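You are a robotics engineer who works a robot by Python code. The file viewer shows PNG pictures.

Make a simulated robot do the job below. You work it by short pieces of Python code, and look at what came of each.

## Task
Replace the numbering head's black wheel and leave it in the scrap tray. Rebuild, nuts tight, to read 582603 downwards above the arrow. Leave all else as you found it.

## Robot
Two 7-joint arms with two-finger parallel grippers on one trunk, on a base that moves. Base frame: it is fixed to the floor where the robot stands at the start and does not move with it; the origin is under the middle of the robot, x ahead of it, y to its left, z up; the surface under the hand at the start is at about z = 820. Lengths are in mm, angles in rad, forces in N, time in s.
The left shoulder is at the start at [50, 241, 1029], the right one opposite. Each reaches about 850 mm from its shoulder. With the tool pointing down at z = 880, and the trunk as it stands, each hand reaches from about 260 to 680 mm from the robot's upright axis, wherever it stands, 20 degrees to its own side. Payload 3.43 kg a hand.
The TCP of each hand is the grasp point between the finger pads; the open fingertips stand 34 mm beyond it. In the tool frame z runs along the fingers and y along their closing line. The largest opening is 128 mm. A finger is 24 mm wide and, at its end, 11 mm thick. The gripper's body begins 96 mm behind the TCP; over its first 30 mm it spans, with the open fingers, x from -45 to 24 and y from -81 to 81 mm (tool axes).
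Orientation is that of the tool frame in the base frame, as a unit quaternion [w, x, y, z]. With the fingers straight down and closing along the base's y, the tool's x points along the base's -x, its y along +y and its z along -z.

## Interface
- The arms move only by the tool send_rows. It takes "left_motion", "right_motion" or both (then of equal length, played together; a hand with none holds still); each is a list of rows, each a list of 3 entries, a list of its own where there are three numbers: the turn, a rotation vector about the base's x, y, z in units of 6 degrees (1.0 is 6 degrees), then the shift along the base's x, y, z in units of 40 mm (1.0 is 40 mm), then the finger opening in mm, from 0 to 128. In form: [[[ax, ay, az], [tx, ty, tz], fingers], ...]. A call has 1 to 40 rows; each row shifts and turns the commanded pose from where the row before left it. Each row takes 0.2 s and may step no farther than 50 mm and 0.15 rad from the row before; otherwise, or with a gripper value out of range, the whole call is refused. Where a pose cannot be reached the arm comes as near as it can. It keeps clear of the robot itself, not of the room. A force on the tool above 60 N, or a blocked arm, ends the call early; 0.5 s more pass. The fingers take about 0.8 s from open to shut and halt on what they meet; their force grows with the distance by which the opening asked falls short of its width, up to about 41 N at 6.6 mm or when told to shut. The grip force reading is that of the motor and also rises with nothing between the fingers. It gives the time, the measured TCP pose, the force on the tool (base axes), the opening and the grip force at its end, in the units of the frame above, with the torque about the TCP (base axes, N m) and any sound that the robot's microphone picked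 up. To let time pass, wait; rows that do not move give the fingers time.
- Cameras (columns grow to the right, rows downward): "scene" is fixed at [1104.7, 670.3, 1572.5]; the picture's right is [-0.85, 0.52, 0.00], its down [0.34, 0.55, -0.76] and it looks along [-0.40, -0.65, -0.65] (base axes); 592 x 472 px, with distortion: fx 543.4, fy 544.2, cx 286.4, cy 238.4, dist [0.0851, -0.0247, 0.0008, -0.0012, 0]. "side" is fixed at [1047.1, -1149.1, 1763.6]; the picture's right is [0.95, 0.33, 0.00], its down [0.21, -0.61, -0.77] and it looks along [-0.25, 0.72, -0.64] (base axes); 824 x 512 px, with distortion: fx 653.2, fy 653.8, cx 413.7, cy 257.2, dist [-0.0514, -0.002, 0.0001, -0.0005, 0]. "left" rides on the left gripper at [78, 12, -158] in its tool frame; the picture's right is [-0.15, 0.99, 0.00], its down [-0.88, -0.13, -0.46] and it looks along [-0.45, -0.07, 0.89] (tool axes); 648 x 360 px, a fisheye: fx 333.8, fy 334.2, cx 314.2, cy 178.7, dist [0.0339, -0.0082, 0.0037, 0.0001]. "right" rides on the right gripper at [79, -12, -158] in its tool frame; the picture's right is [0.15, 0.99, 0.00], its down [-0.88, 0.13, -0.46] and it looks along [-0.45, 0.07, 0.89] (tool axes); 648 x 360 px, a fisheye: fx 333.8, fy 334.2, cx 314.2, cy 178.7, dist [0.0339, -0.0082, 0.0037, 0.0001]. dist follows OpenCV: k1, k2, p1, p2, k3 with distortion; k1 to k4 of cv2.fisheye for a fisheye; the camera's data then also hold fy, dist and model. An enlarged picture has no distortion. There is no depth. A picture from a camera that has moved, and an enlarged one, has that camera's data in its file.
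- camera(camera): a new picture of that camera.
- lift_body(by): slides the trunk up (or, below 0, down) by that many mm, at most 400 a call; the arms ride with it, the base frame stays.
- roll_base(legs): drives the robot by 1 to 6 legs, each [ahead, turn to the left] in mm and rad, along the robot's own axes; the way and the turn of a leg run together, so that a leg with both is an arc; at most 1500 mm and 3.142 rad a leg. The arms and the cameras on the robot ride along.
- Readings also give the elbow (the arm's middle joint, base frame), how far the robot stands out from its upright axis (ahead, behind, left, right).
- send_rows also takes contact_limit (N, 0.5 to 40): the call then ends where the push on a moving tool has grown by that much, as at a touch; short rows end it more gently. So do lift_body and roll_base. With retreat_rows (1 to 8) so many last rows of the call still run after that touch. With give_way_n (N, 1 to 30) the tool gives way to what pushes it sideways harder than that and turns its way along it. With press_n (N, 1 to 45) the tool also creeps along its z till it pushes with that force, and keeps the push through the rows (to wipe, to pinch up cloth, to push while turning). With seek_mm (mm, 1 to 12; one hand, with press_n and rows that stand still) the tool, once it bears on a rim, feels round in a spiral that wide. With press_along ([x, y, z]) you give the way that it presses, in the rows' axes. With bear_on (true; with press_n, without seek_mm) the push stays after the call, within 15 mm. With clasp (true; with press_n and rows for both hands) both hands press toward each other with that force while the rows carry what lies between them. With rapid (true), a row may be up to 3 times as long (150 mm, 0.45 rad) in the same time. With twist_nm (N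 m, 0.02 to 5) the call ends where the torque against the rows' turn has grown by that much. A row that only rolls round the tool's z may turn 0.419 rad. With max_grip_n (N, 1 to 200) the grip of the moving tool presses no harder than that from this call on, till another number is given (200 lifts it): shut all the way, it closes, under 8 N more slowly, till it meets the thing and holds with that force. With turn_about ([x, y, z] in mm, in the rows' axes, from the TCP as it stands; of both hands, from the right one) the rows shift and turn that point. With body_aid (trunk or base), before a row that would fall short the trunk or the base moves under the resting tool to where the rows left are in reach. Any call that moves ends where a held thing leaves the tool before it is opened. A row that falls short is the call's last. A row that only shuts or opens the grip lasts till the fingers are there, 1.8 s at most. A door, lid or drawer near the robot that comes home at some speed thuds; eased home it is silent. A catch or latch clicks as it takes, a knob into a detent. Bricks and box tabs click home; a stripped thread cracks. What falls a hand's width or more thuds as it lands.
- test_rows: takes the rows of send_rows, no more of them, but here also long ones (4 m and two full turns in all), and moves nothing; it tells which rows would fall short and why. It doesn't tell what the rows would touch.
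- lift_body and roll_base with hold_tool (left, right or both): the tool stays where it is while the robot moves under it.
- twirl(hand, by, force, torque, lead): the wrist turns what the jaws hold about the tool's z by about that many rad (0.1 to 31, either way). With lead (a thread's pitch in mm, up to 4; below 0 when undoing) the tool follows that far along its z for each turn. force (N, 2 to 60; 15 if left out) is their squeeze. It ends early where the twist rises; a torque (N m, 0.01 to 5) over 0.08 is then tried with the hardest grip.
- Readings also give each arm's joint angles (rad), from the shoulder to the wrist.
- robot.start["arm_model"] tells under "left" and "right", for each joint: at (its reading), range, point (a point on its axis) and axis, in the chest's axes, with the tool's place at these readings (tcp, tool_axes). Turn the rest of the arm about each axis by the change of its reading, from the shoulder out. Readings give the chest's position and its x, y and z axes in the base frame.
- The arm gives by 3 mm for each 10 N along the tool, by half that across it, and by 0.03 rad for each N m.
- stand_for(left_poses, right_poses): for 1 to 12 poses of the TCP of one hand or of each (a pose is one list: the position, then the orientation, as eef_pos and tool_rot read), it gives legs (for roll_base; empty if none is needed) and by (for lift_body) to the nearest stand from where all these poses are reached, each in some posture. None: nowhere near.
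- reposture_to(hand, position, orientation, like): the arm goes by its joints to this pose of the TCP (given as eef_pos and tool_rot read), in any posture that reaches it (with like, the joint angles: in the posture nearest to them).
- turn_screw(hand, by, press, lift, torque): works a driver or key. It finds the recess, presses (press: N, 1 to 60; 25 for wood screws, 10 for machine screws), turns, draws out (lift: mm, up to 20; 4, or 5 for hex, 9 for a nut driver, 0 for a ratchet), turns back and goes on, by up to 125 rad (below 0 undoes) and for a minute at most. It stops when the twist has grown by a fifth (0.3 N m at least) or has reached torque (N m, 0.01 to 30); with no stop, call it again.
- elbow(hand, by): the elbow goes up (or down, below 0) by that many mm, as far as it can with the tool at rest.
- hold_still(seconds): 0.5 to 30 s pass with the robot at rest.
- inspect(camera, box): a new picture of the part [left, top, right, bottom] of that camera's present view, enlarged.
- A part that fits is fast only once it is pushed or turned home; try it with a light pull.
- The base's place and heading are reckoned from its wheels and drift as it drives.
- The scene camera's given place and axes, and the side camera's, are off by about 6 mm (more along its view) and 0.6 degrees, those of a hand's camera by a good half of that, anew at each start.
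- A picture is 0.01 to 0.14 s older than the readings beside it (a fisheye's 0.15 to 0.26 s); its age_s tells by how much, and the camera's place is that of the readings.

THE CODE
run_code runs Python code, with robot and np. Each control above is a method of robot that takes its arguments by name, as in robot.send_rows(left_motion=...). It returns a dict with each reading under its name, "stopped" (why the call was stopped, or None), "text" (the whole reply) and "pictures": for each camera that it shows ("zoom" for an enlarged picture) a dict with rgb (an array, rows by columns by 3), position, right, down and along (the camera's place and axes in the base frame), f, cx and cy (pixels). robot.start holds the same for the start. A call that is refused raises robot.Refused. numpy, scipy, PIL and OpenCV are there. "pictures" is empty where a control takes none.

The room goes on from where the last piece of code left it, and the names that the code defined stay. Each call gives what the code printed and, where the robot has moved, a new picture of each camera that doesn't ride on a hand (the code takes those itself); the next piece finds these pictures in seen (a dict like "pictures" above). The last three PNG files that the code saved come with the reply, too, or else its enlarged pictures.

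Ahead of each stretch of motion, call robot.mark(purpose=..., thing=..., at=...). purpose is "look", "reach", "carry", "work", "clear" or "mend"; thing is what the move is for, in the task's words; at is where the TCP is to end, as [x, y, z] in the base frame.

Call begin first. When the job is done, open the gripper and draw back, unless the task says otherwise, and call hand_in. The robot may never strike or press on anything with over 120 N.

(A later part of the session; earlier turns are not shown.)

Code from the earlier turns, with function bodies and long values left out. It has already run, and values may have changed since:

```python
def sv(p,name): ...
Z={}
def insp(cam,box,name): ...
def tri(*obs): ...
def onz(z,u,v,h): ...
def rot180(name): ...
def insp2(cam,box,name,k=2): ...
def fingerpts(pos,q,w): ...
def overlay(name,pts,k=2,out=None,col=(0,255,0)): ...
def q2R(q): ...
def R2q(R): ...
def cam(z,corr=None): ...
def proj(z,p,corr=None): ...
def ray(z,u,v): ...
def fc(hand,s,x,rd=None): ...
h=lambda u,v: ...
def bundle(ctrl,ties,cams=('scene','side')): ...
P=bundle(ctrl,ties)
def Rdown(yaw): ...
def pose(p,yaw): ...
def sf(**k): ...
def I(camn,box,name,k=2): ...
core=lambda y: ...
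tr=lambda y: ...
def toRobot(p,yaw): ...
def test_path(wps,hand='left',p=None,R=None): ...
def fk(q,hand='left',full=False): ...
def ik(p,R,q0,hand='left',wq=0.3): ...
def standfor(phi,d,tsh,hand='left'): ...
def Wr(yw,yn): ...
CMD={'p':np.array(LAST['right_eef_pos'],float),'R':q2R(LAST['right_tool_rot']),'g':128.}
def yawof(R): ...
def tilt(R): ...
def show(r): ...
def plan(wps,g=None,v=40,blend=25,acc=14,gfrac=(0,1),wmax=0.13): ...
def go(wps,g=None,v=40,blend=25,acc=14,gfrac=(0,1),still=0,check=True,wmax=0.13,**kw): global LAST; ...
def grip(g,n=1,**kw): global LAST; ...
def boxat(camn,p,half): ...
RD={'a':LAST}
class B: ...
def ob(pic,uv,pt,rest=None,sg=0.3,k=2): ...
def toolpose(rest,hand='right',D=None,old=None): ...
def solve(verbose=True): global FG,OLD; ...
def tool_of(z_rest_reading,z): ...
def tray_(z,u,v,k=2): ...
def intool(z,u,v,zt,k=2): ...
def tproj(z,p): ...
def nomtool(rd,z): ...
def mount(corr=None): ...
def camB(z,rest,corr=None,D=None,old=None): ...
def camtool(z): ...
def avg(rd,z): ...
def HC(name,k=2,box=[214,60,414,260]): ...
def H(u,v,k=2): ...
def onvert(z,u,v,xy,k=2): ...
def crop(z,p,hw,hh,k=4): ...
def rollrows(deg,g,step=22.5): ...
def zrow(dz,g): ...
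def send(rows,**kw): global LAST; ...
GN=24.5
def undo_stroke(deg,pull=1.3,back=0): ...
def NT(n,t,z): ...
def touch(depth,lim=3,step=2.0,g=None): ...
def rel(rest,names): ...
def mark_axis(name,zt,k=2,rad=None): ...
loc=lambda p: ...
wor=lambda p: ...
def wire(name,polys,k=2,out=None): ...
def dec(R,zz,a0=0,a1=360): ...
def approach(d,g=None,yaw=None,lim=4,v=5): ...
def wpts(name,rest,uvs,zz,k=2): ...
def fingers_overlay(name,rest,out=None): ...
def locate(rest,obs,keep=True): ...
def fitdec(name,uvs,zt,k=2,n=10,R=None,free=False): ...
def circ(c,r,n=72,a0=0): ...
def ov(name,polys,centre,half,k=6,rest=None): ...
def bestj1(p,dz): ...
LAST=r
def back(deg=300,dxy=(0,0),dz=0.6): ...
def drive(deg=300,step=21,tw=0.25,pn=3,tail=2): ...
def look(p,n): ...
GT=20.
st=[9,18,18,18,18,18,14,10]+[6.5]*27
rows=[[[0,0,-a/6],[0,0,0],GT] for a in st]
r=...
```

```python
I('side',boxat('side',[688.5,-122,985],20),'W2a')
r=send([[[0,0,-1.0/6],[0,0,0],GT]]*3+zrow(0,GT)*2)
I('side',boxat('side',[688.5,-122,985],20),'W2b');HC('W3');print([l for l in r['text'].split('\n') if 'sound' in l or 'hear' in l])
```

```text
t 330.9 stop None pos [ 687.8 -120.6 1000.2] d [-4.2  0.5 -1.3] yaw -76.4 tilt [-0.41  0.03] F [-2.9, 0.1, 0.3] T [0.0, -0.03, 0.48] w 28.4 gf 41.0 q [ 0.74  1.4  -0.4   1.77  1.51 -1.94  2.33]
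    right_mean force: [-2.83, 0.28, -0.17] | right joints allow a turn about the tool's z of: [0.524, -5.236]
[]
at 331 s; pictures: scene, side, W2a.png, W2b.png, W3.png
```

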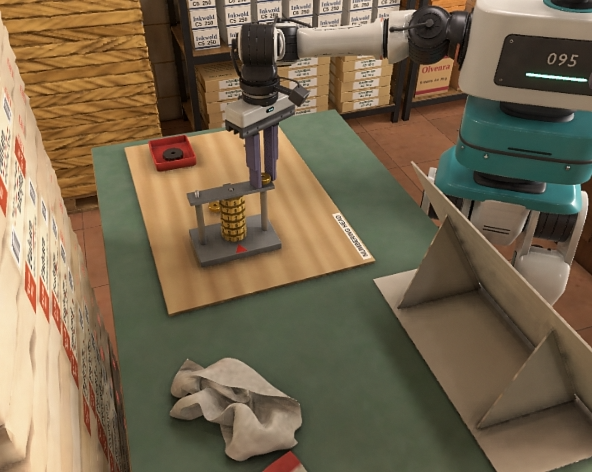

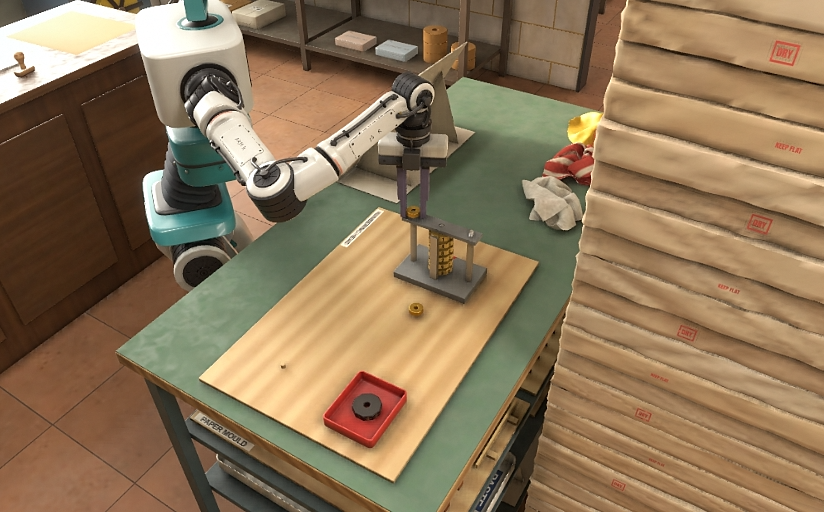

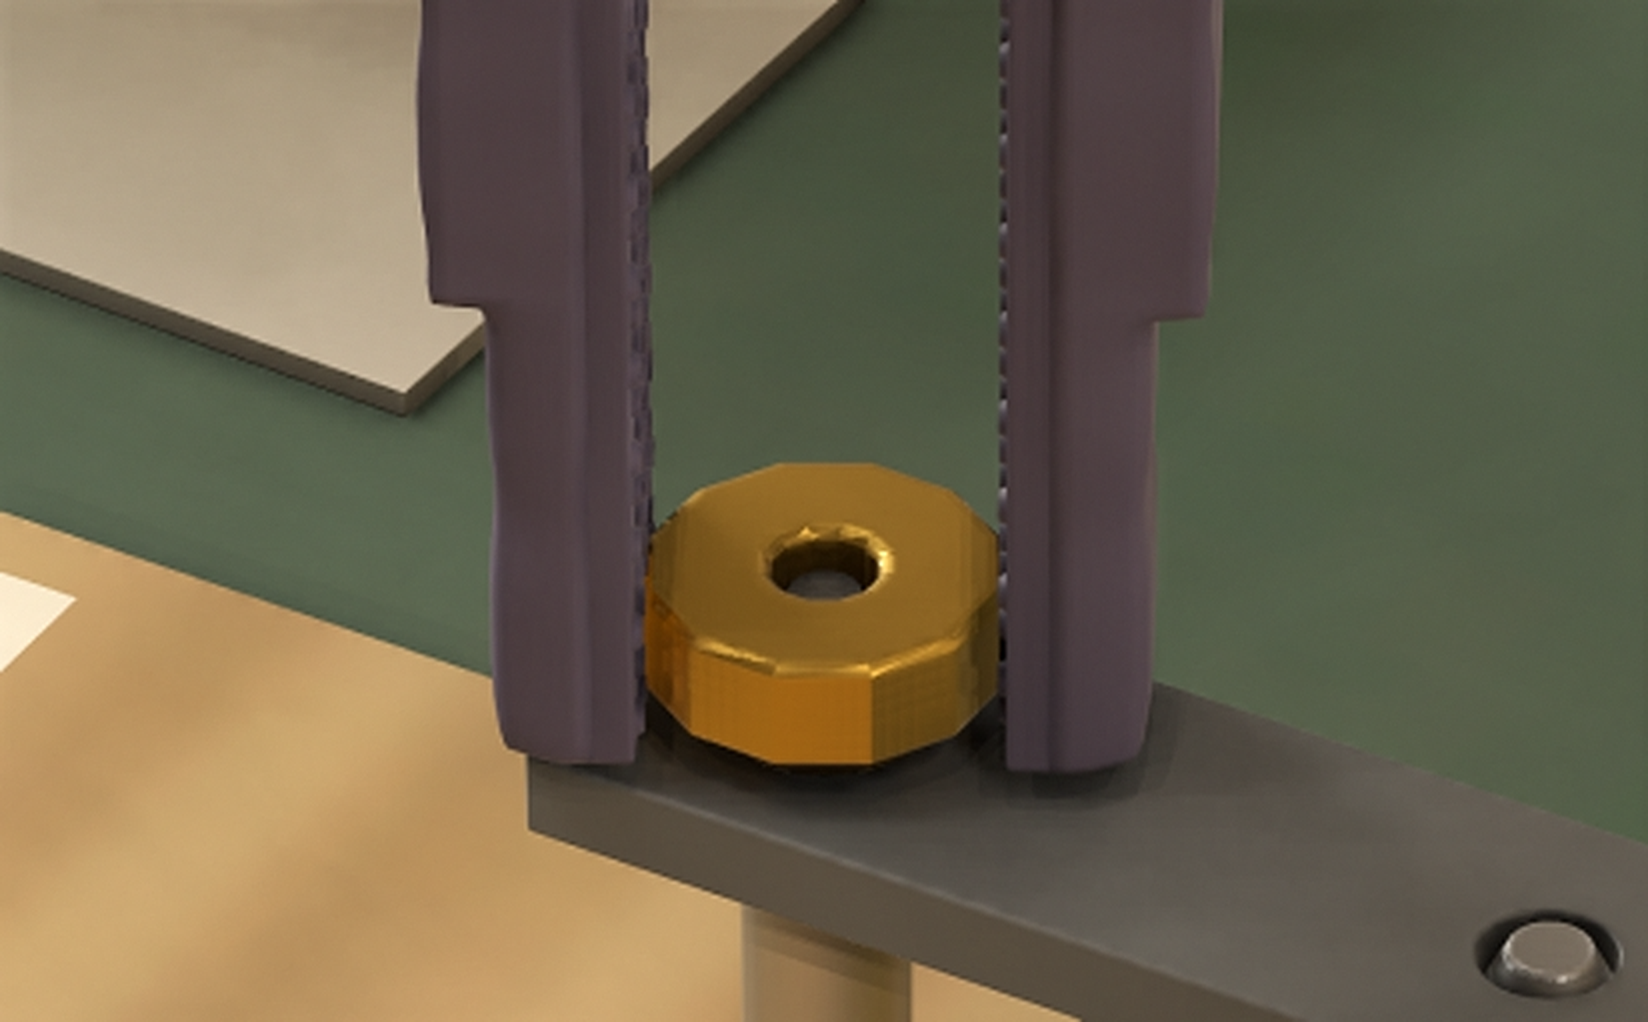

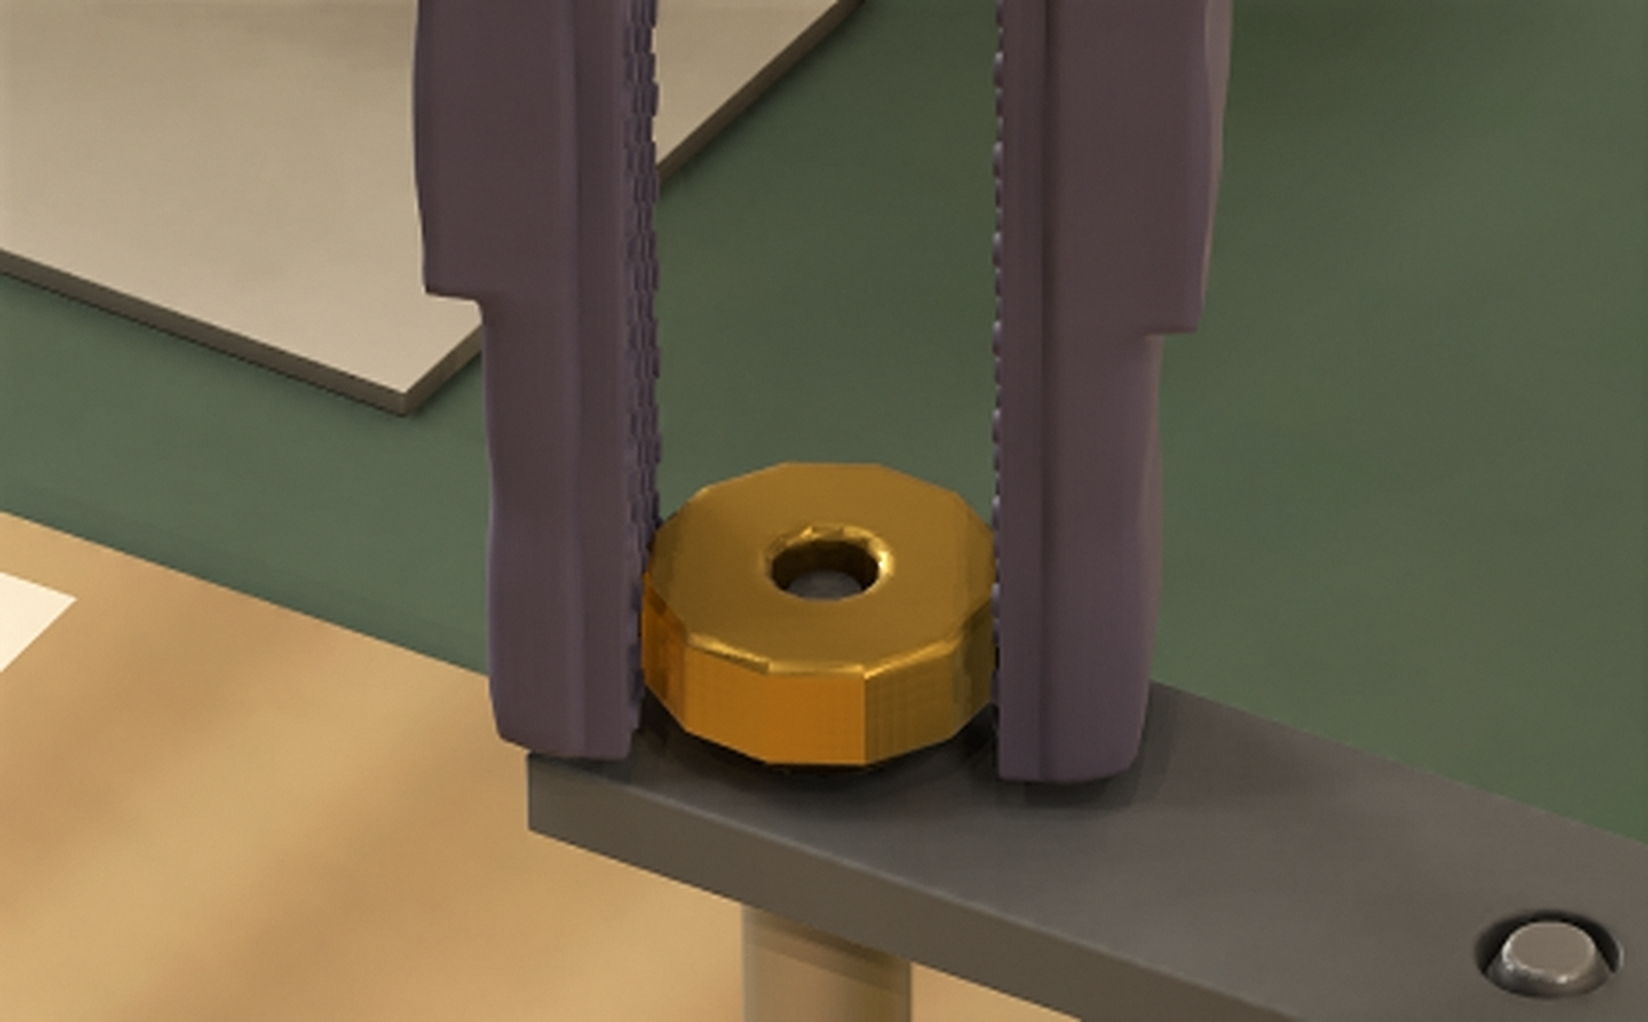

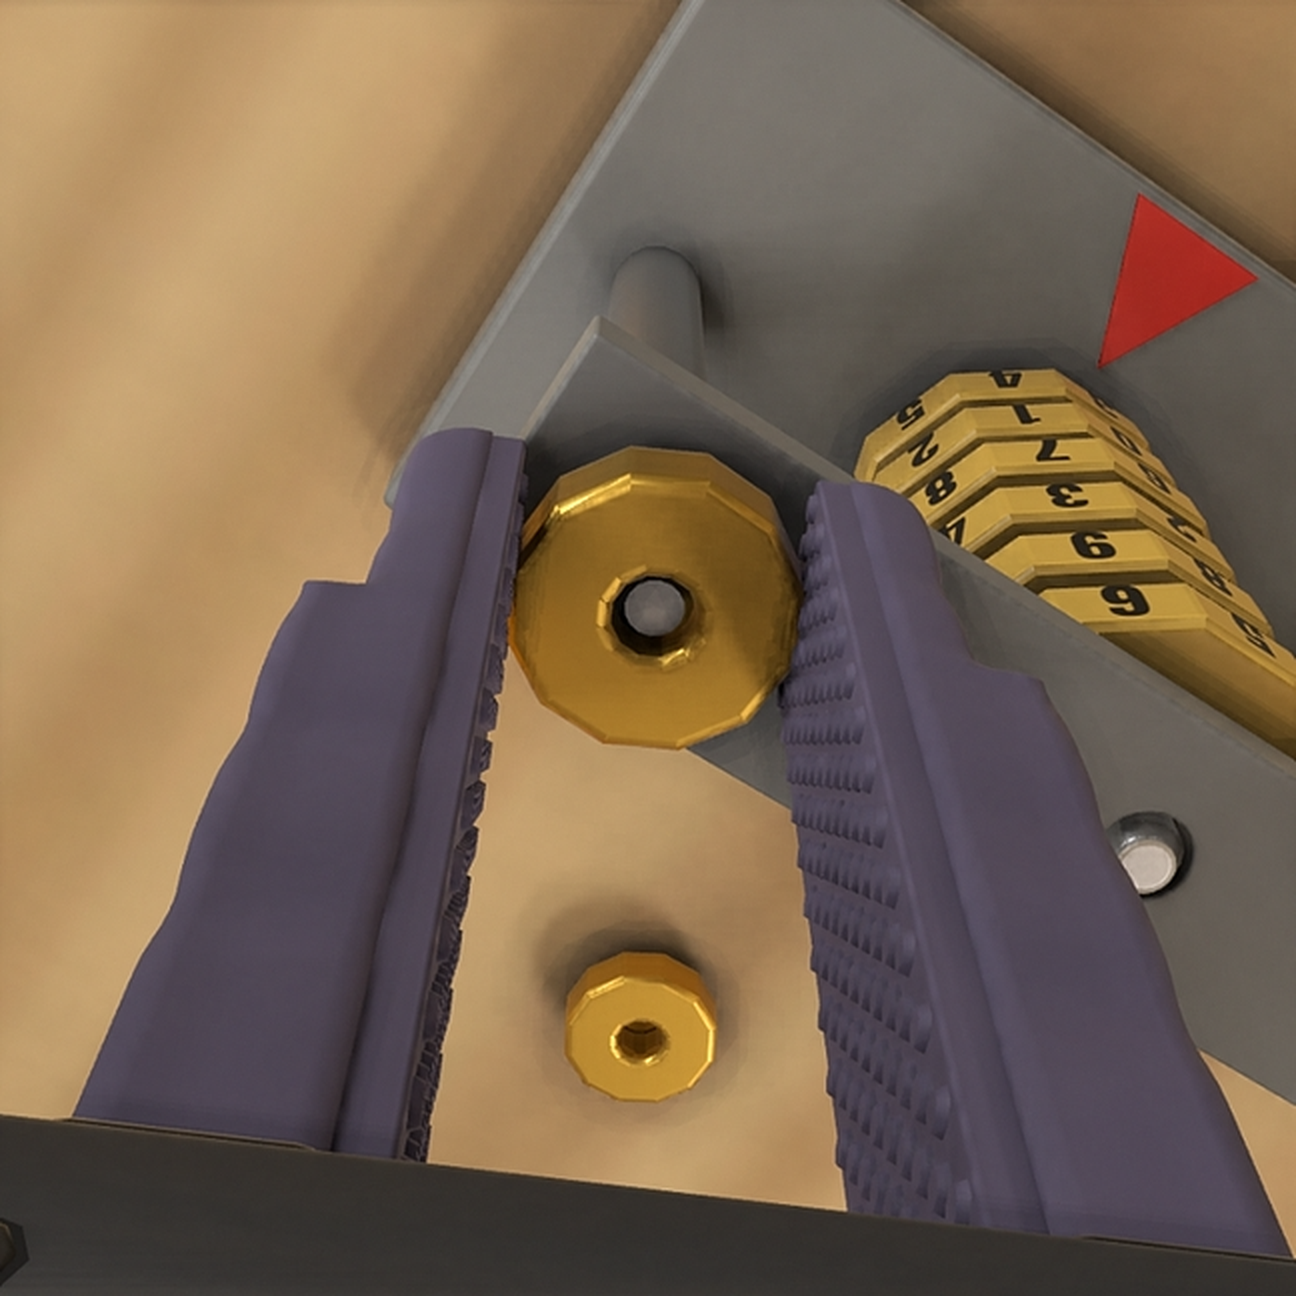

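```python
robot.mark(purpose='clear',thing='near nut',at=[688.5,-121.8,1030])
r=send(zrow(0,42)*2)
from scipy.spatial.transform import Rotation as Rot
print(yawof(CMD['R']),CMD['p'])
robot.mark(purpose='reach',thing='far nut',at=[740.5,-257,868])
p0=CMD['p'].copy()
r=go([((p0[0],p0[1],1032),yawof(CMD['R'])+4),((728,-232,1030),20),((744.0,-257.3,965),74),((744.0,-257.3,900),79.2)],still=3,blend=22,v=36,wmax=0.145)
RD['X']=avg(LAST,HC('X3'))
I('scene',boxat('scene',[753,-134,955],45),'X1');I('side',boxat('side',[740,-257,870],36),'X2')
```

```text
t 331.9 stop None pos [ 688.5 -121.1 1001.6] d [-3.5  0.   0.1] yaw -76.9 tilt [-0.34  0.12] F [0.2, -0.1, 0.0] T [-0.01, 0.01, 0.01] w 42.2 gf 0.1 q [ 0.74  1.4  -0.4   1.77  1.51 -1.94  2.33]
    right_mean force: [-1.07, 0.27, -0.31] | right joints allow a turn about the tool's z of: [0.524, -5.236]
-77.40000000000002 [ 692.  -121.1 1001.5]
t 337.0 stop None pos [ 742.6 -256.9  899.1] d [-1.4  0.4 -0.9] yaw 79.1 tilt [0.51 0.28] F [0.5, -0.3, -0.8] T [0.01, 0.03, -0.01] w 42.2 gf 0.0 q [ 0.74  1.7  -0.93  1.48  1.7  -1.4  -0.87]
    right_mean force: [0.09, -0.21, -0.2] | right joints allow a turn about the tool's z of: [3.84, -2.094]
at 337 s; pictures: scene, side, X3.png, X1.png, X2.png
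```

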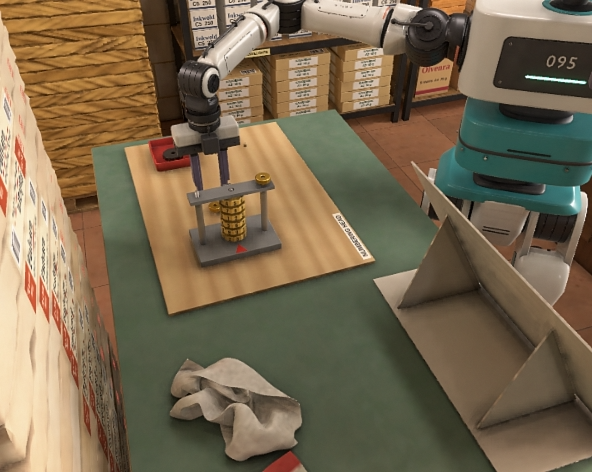

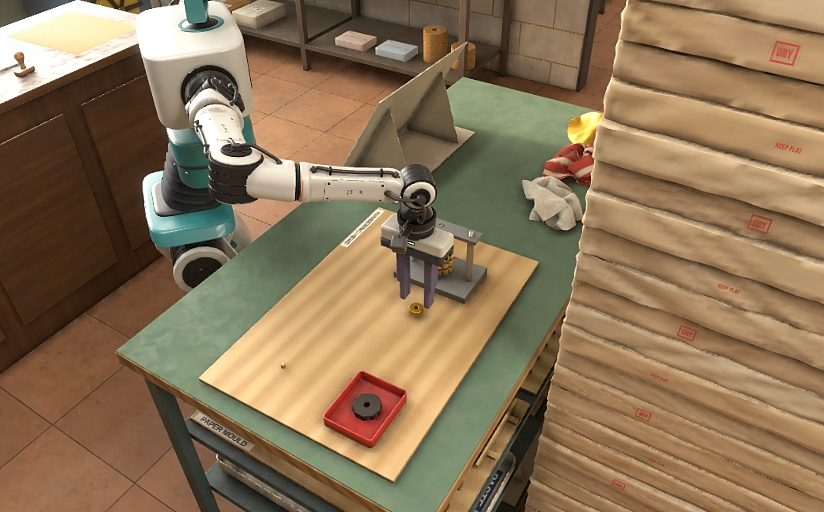

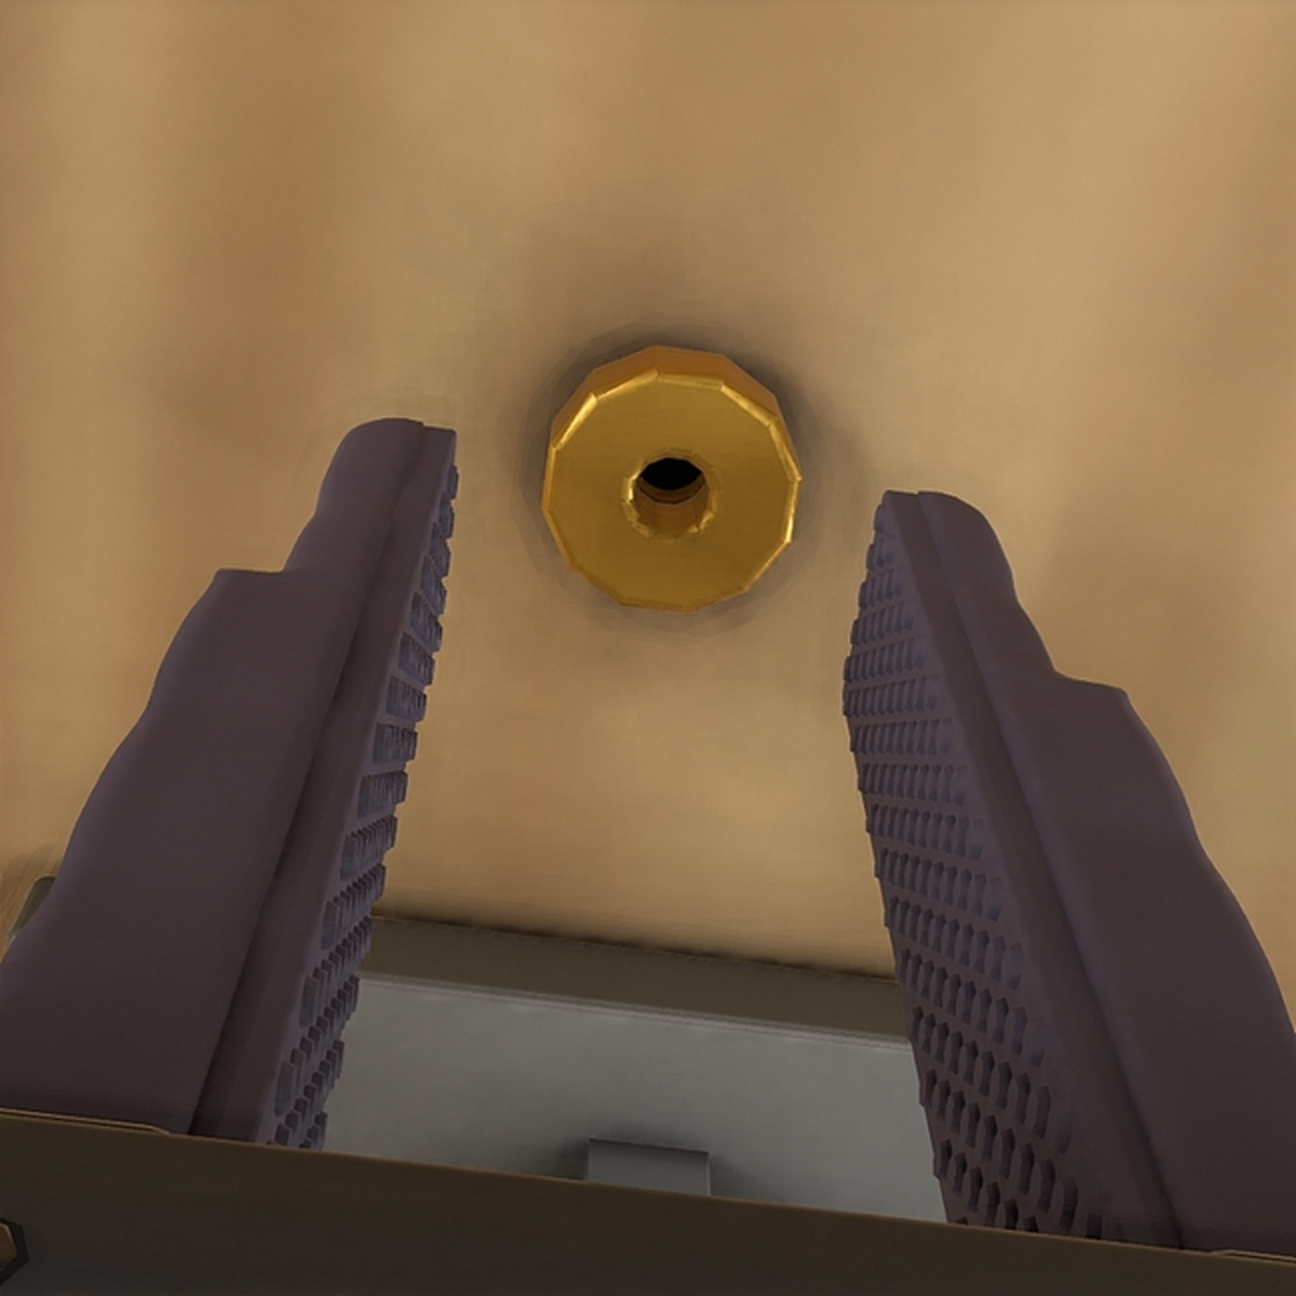

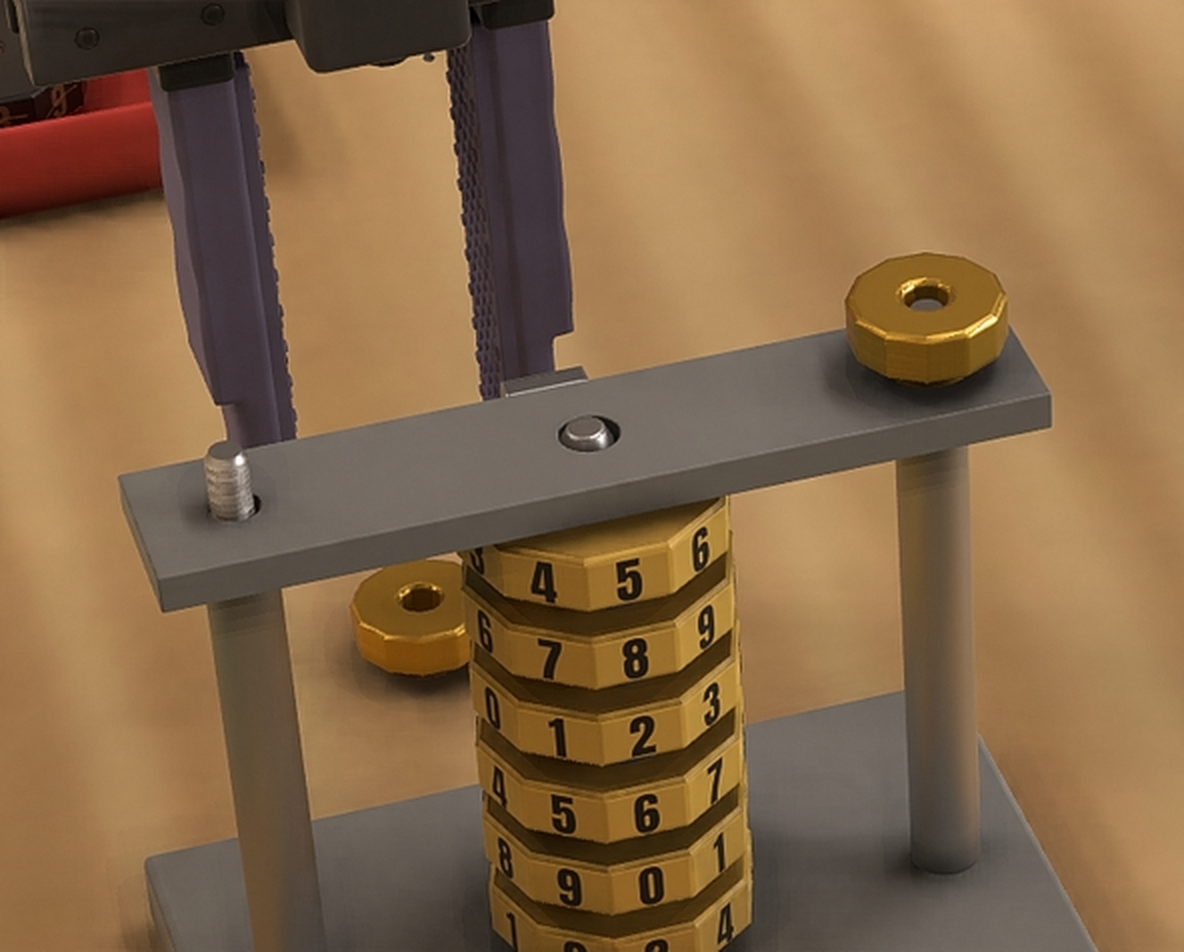

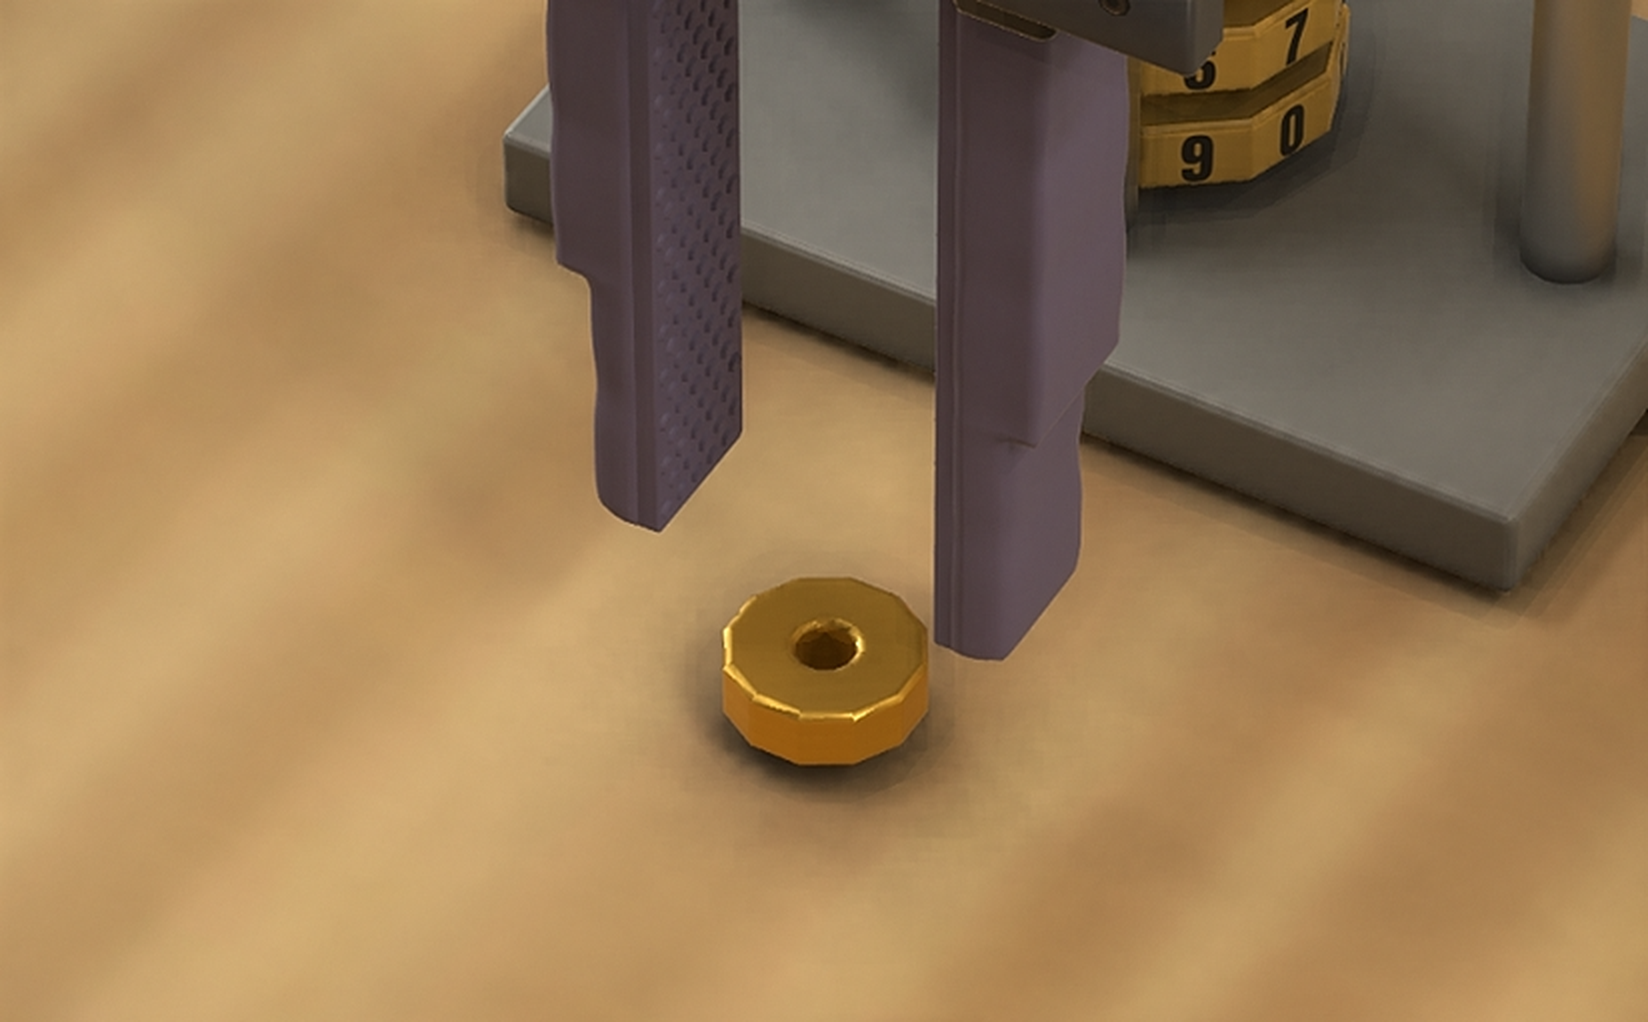

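```python
uv=[(658,369),(724,379),(777,419),(801,481),(791,544),(749,592),(686,612),(623,605),(570,567),(543,508),(552,444),(594,393)]
locate('X',[('X2',(658,532),(1,1)),('X2',(742,432),(1,-1)),('X2',(935,644),(-1,1))],keep=False)
P['pA']=np.array([740.53,-257.01,845.5]);p2,R2=rel('X',['pA'])
zt=(R2.T@(P['pA']-p2))[2]
x=fitdec('X3',uv,zt+0.5,n=12);print(intool(Z['X3'],670,494,zt));print(R2@np.array([x[0],x[1],zt]))
```

```text
res mm [ 0.21 -0.03 -0.15  0.27  0.01 -0.25]
true tool [ 741.99 -257.2   899.52] yaw 79.2 [0.59 0.23] cmd [ 744.  -257.3  900. ]
pA [ 740.53 -257.01  845.5 ] in tool [ 0.6   1.16 54.02] minus tool [ -1.46   0.19 -54.02]
centre [0.79 1.88] vertex angle -14.93308671961408 R 14.574448549041678 z 54.5223738424415 rms 0.10777315712088702
[ 0.99  1.57 54.02]
[ -2.21   0.13 -54.02]
at 337 s; pictures: none, as the robot has not moved
```

```python
r=approach((-1.9,0.2,-31.3),yaw=79.1,lim=4,v=5)
r=send(zrow(0,GN)*4)
RD['Y']=avg(LAST,HC('Y3'))
p0=CMD['p'].copy()
for yw in (170,185,195):
    rows,*_=plan([((p0[0],p0[1],915),79.1),((775,-225,1030),125),((820.5,-146.6,1045),yw-7),((820.5,-146.6,1021.5),yw)],blend=25,v=36,wmax=0.14)
    print(yw,len(rows),robot.test_rows(right_motion=rows+rollrows(-290,GN))['text'])
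```

```text
t 338.9 stop None pos [ 739.2 -257.8  869.5] d [-2.9 -0.7  0.8] yaw 79.1 tilt [0.51 0.28] F [1.2, -0.9, -0.1] T [-0.01, 0.04, 0.01] w 42.2 gf 0.0 q [ 0.7   1.69 -0.98  1.48  1.7  -1.31 -0.86]
    right joints allow a turn about the tool's z of: [3.84, -2.094]
t 340.3 stop None pos [ 739.2 -258.1  869.7] d [-2.9 -1.   1. ] yaw 79.1 tilt [0.51 0.28] F [-0.2, -0.3, 0.0] T [0.0, -0.01, 0.01] w 28.4 gf 23.7 q [ 0.7   1.69 -0.98  1.48  1.7  -1.31 -0.87]
    right_mean force: [0.23, -0.1, 0.05] | right joints allow a turn about the tool's z of: [3.84, -2.094]
170 15 every row is in reach
185 17 every row is in reach
195 18 every row is in reach
at 340 s; pictures: scene, side, Y3.png
```

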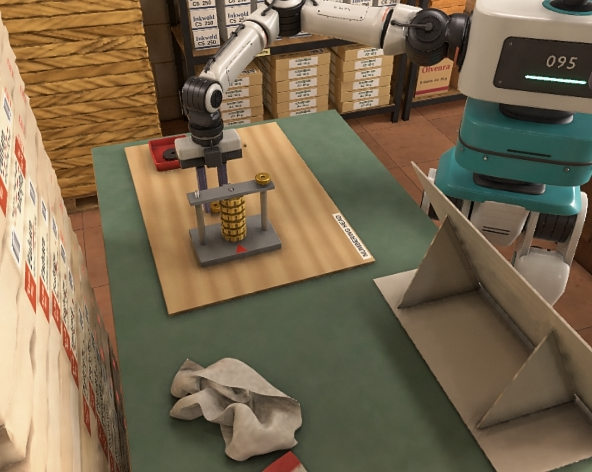

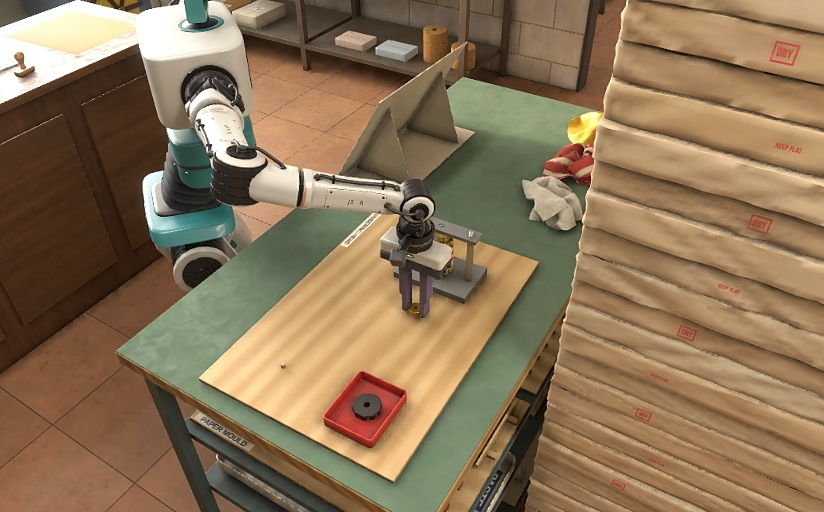

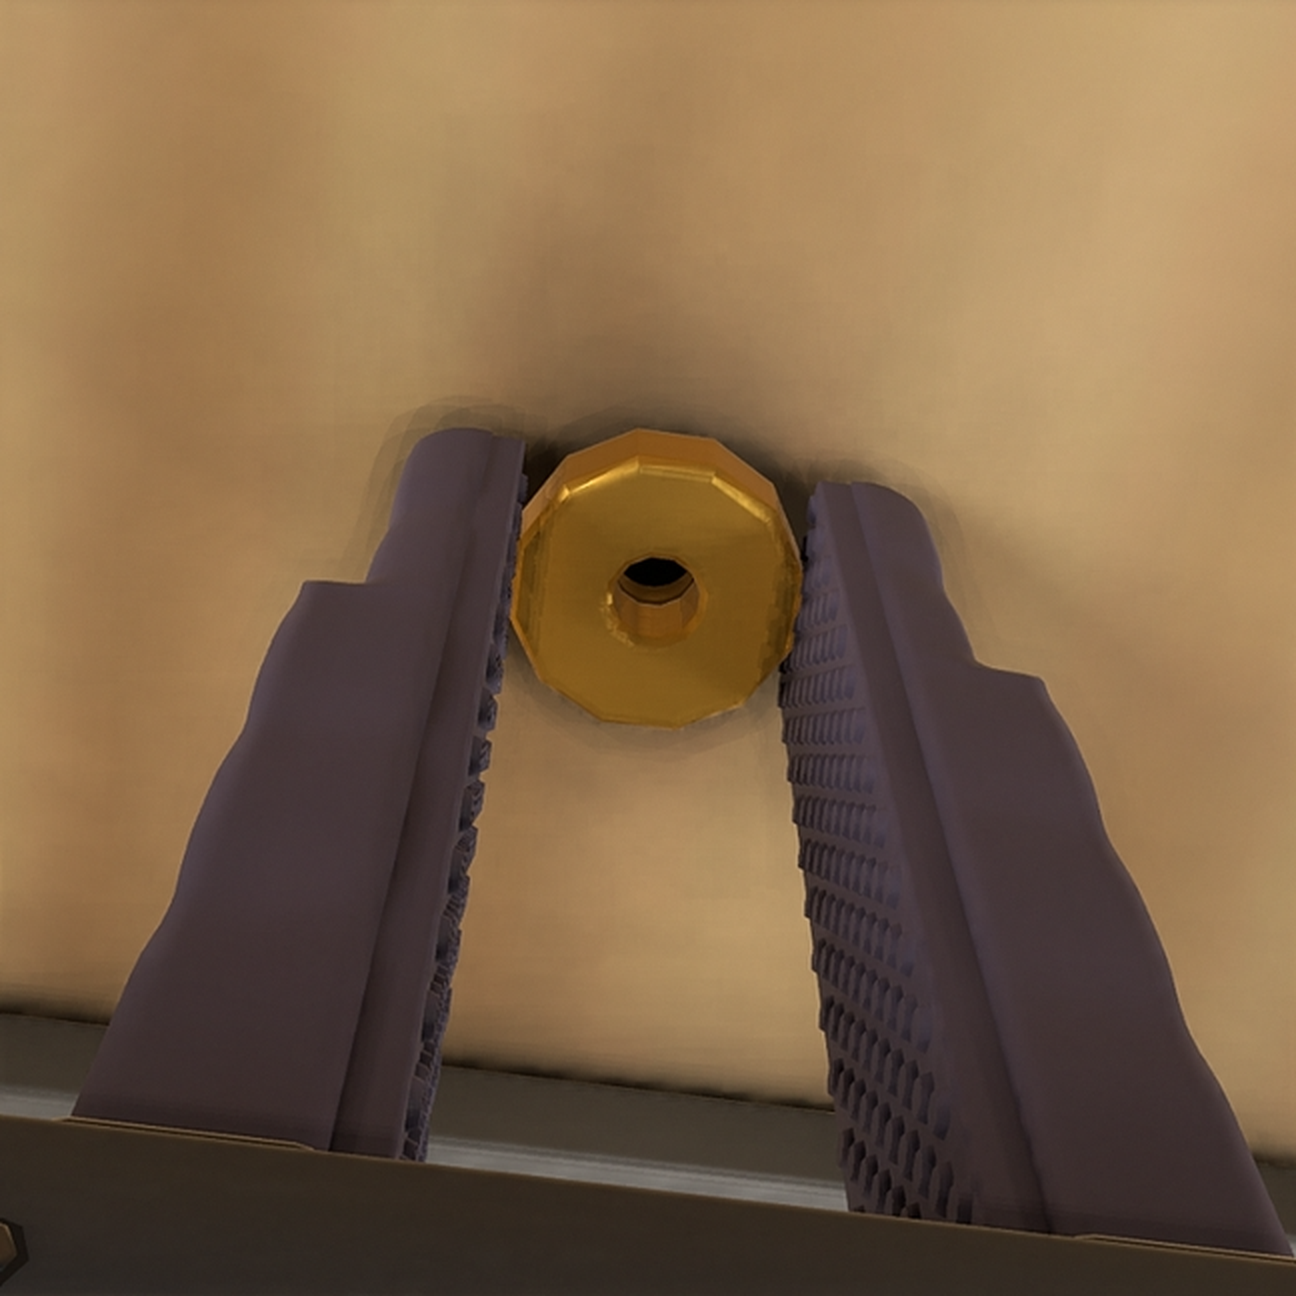

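```python
uv=[(641,457),(717,468),(778,515),(804,586),(790,656),(742,708),(673,729),(601,721),(541,678),(511,613),(524,541),(569,483)]
x=fitdec('Y3',uv,23.5,n=12,R=14.62,free=True);print(intool(Z['Y3'],656,598,23))
robot.mark(purpose='carry',thing='far nut',at=[817.7,-146.9,1008])
r=go([((p0[0],p0[1],915),79.1),((775,-228,1030),122),((821.0,-146.8,1045),170),((821.0,-146.8,1021.5),176)],still=3,blend=25,v=36,wmax=0.14)
RD['AA']=avg(LAST,HC('AA3'))
look([817.7,-146.9,985],'AA')
```

```text
centre [0.35 0.09] vertex angle -14.284521218633659 R 26.0 z 23.869452410753425 rms 0.13661387839038347
[ 0.73 -0.14 23.  ]
t 344.3 stop None pos [ 819.8 -146.4 1022.5] d [-1.2  0.4  1. ] yaw 176.2 tilt [0.01 0.34] F [-0.3, -0.2, -0.3] T [0.01, 0.0, 0.06] w 28.4 gf 24.5 q [ 1.42  1.15 -0.94  1.03  1.25 -1.96 -2.57]
    right_mean force: [0.09, 0.18, -0.41] | right joints allow a turn about the tool's z of: [5.585, -0.349]
at 344 s; pictures: scene, side, AA3.png, AA1.png, AA2.png
```

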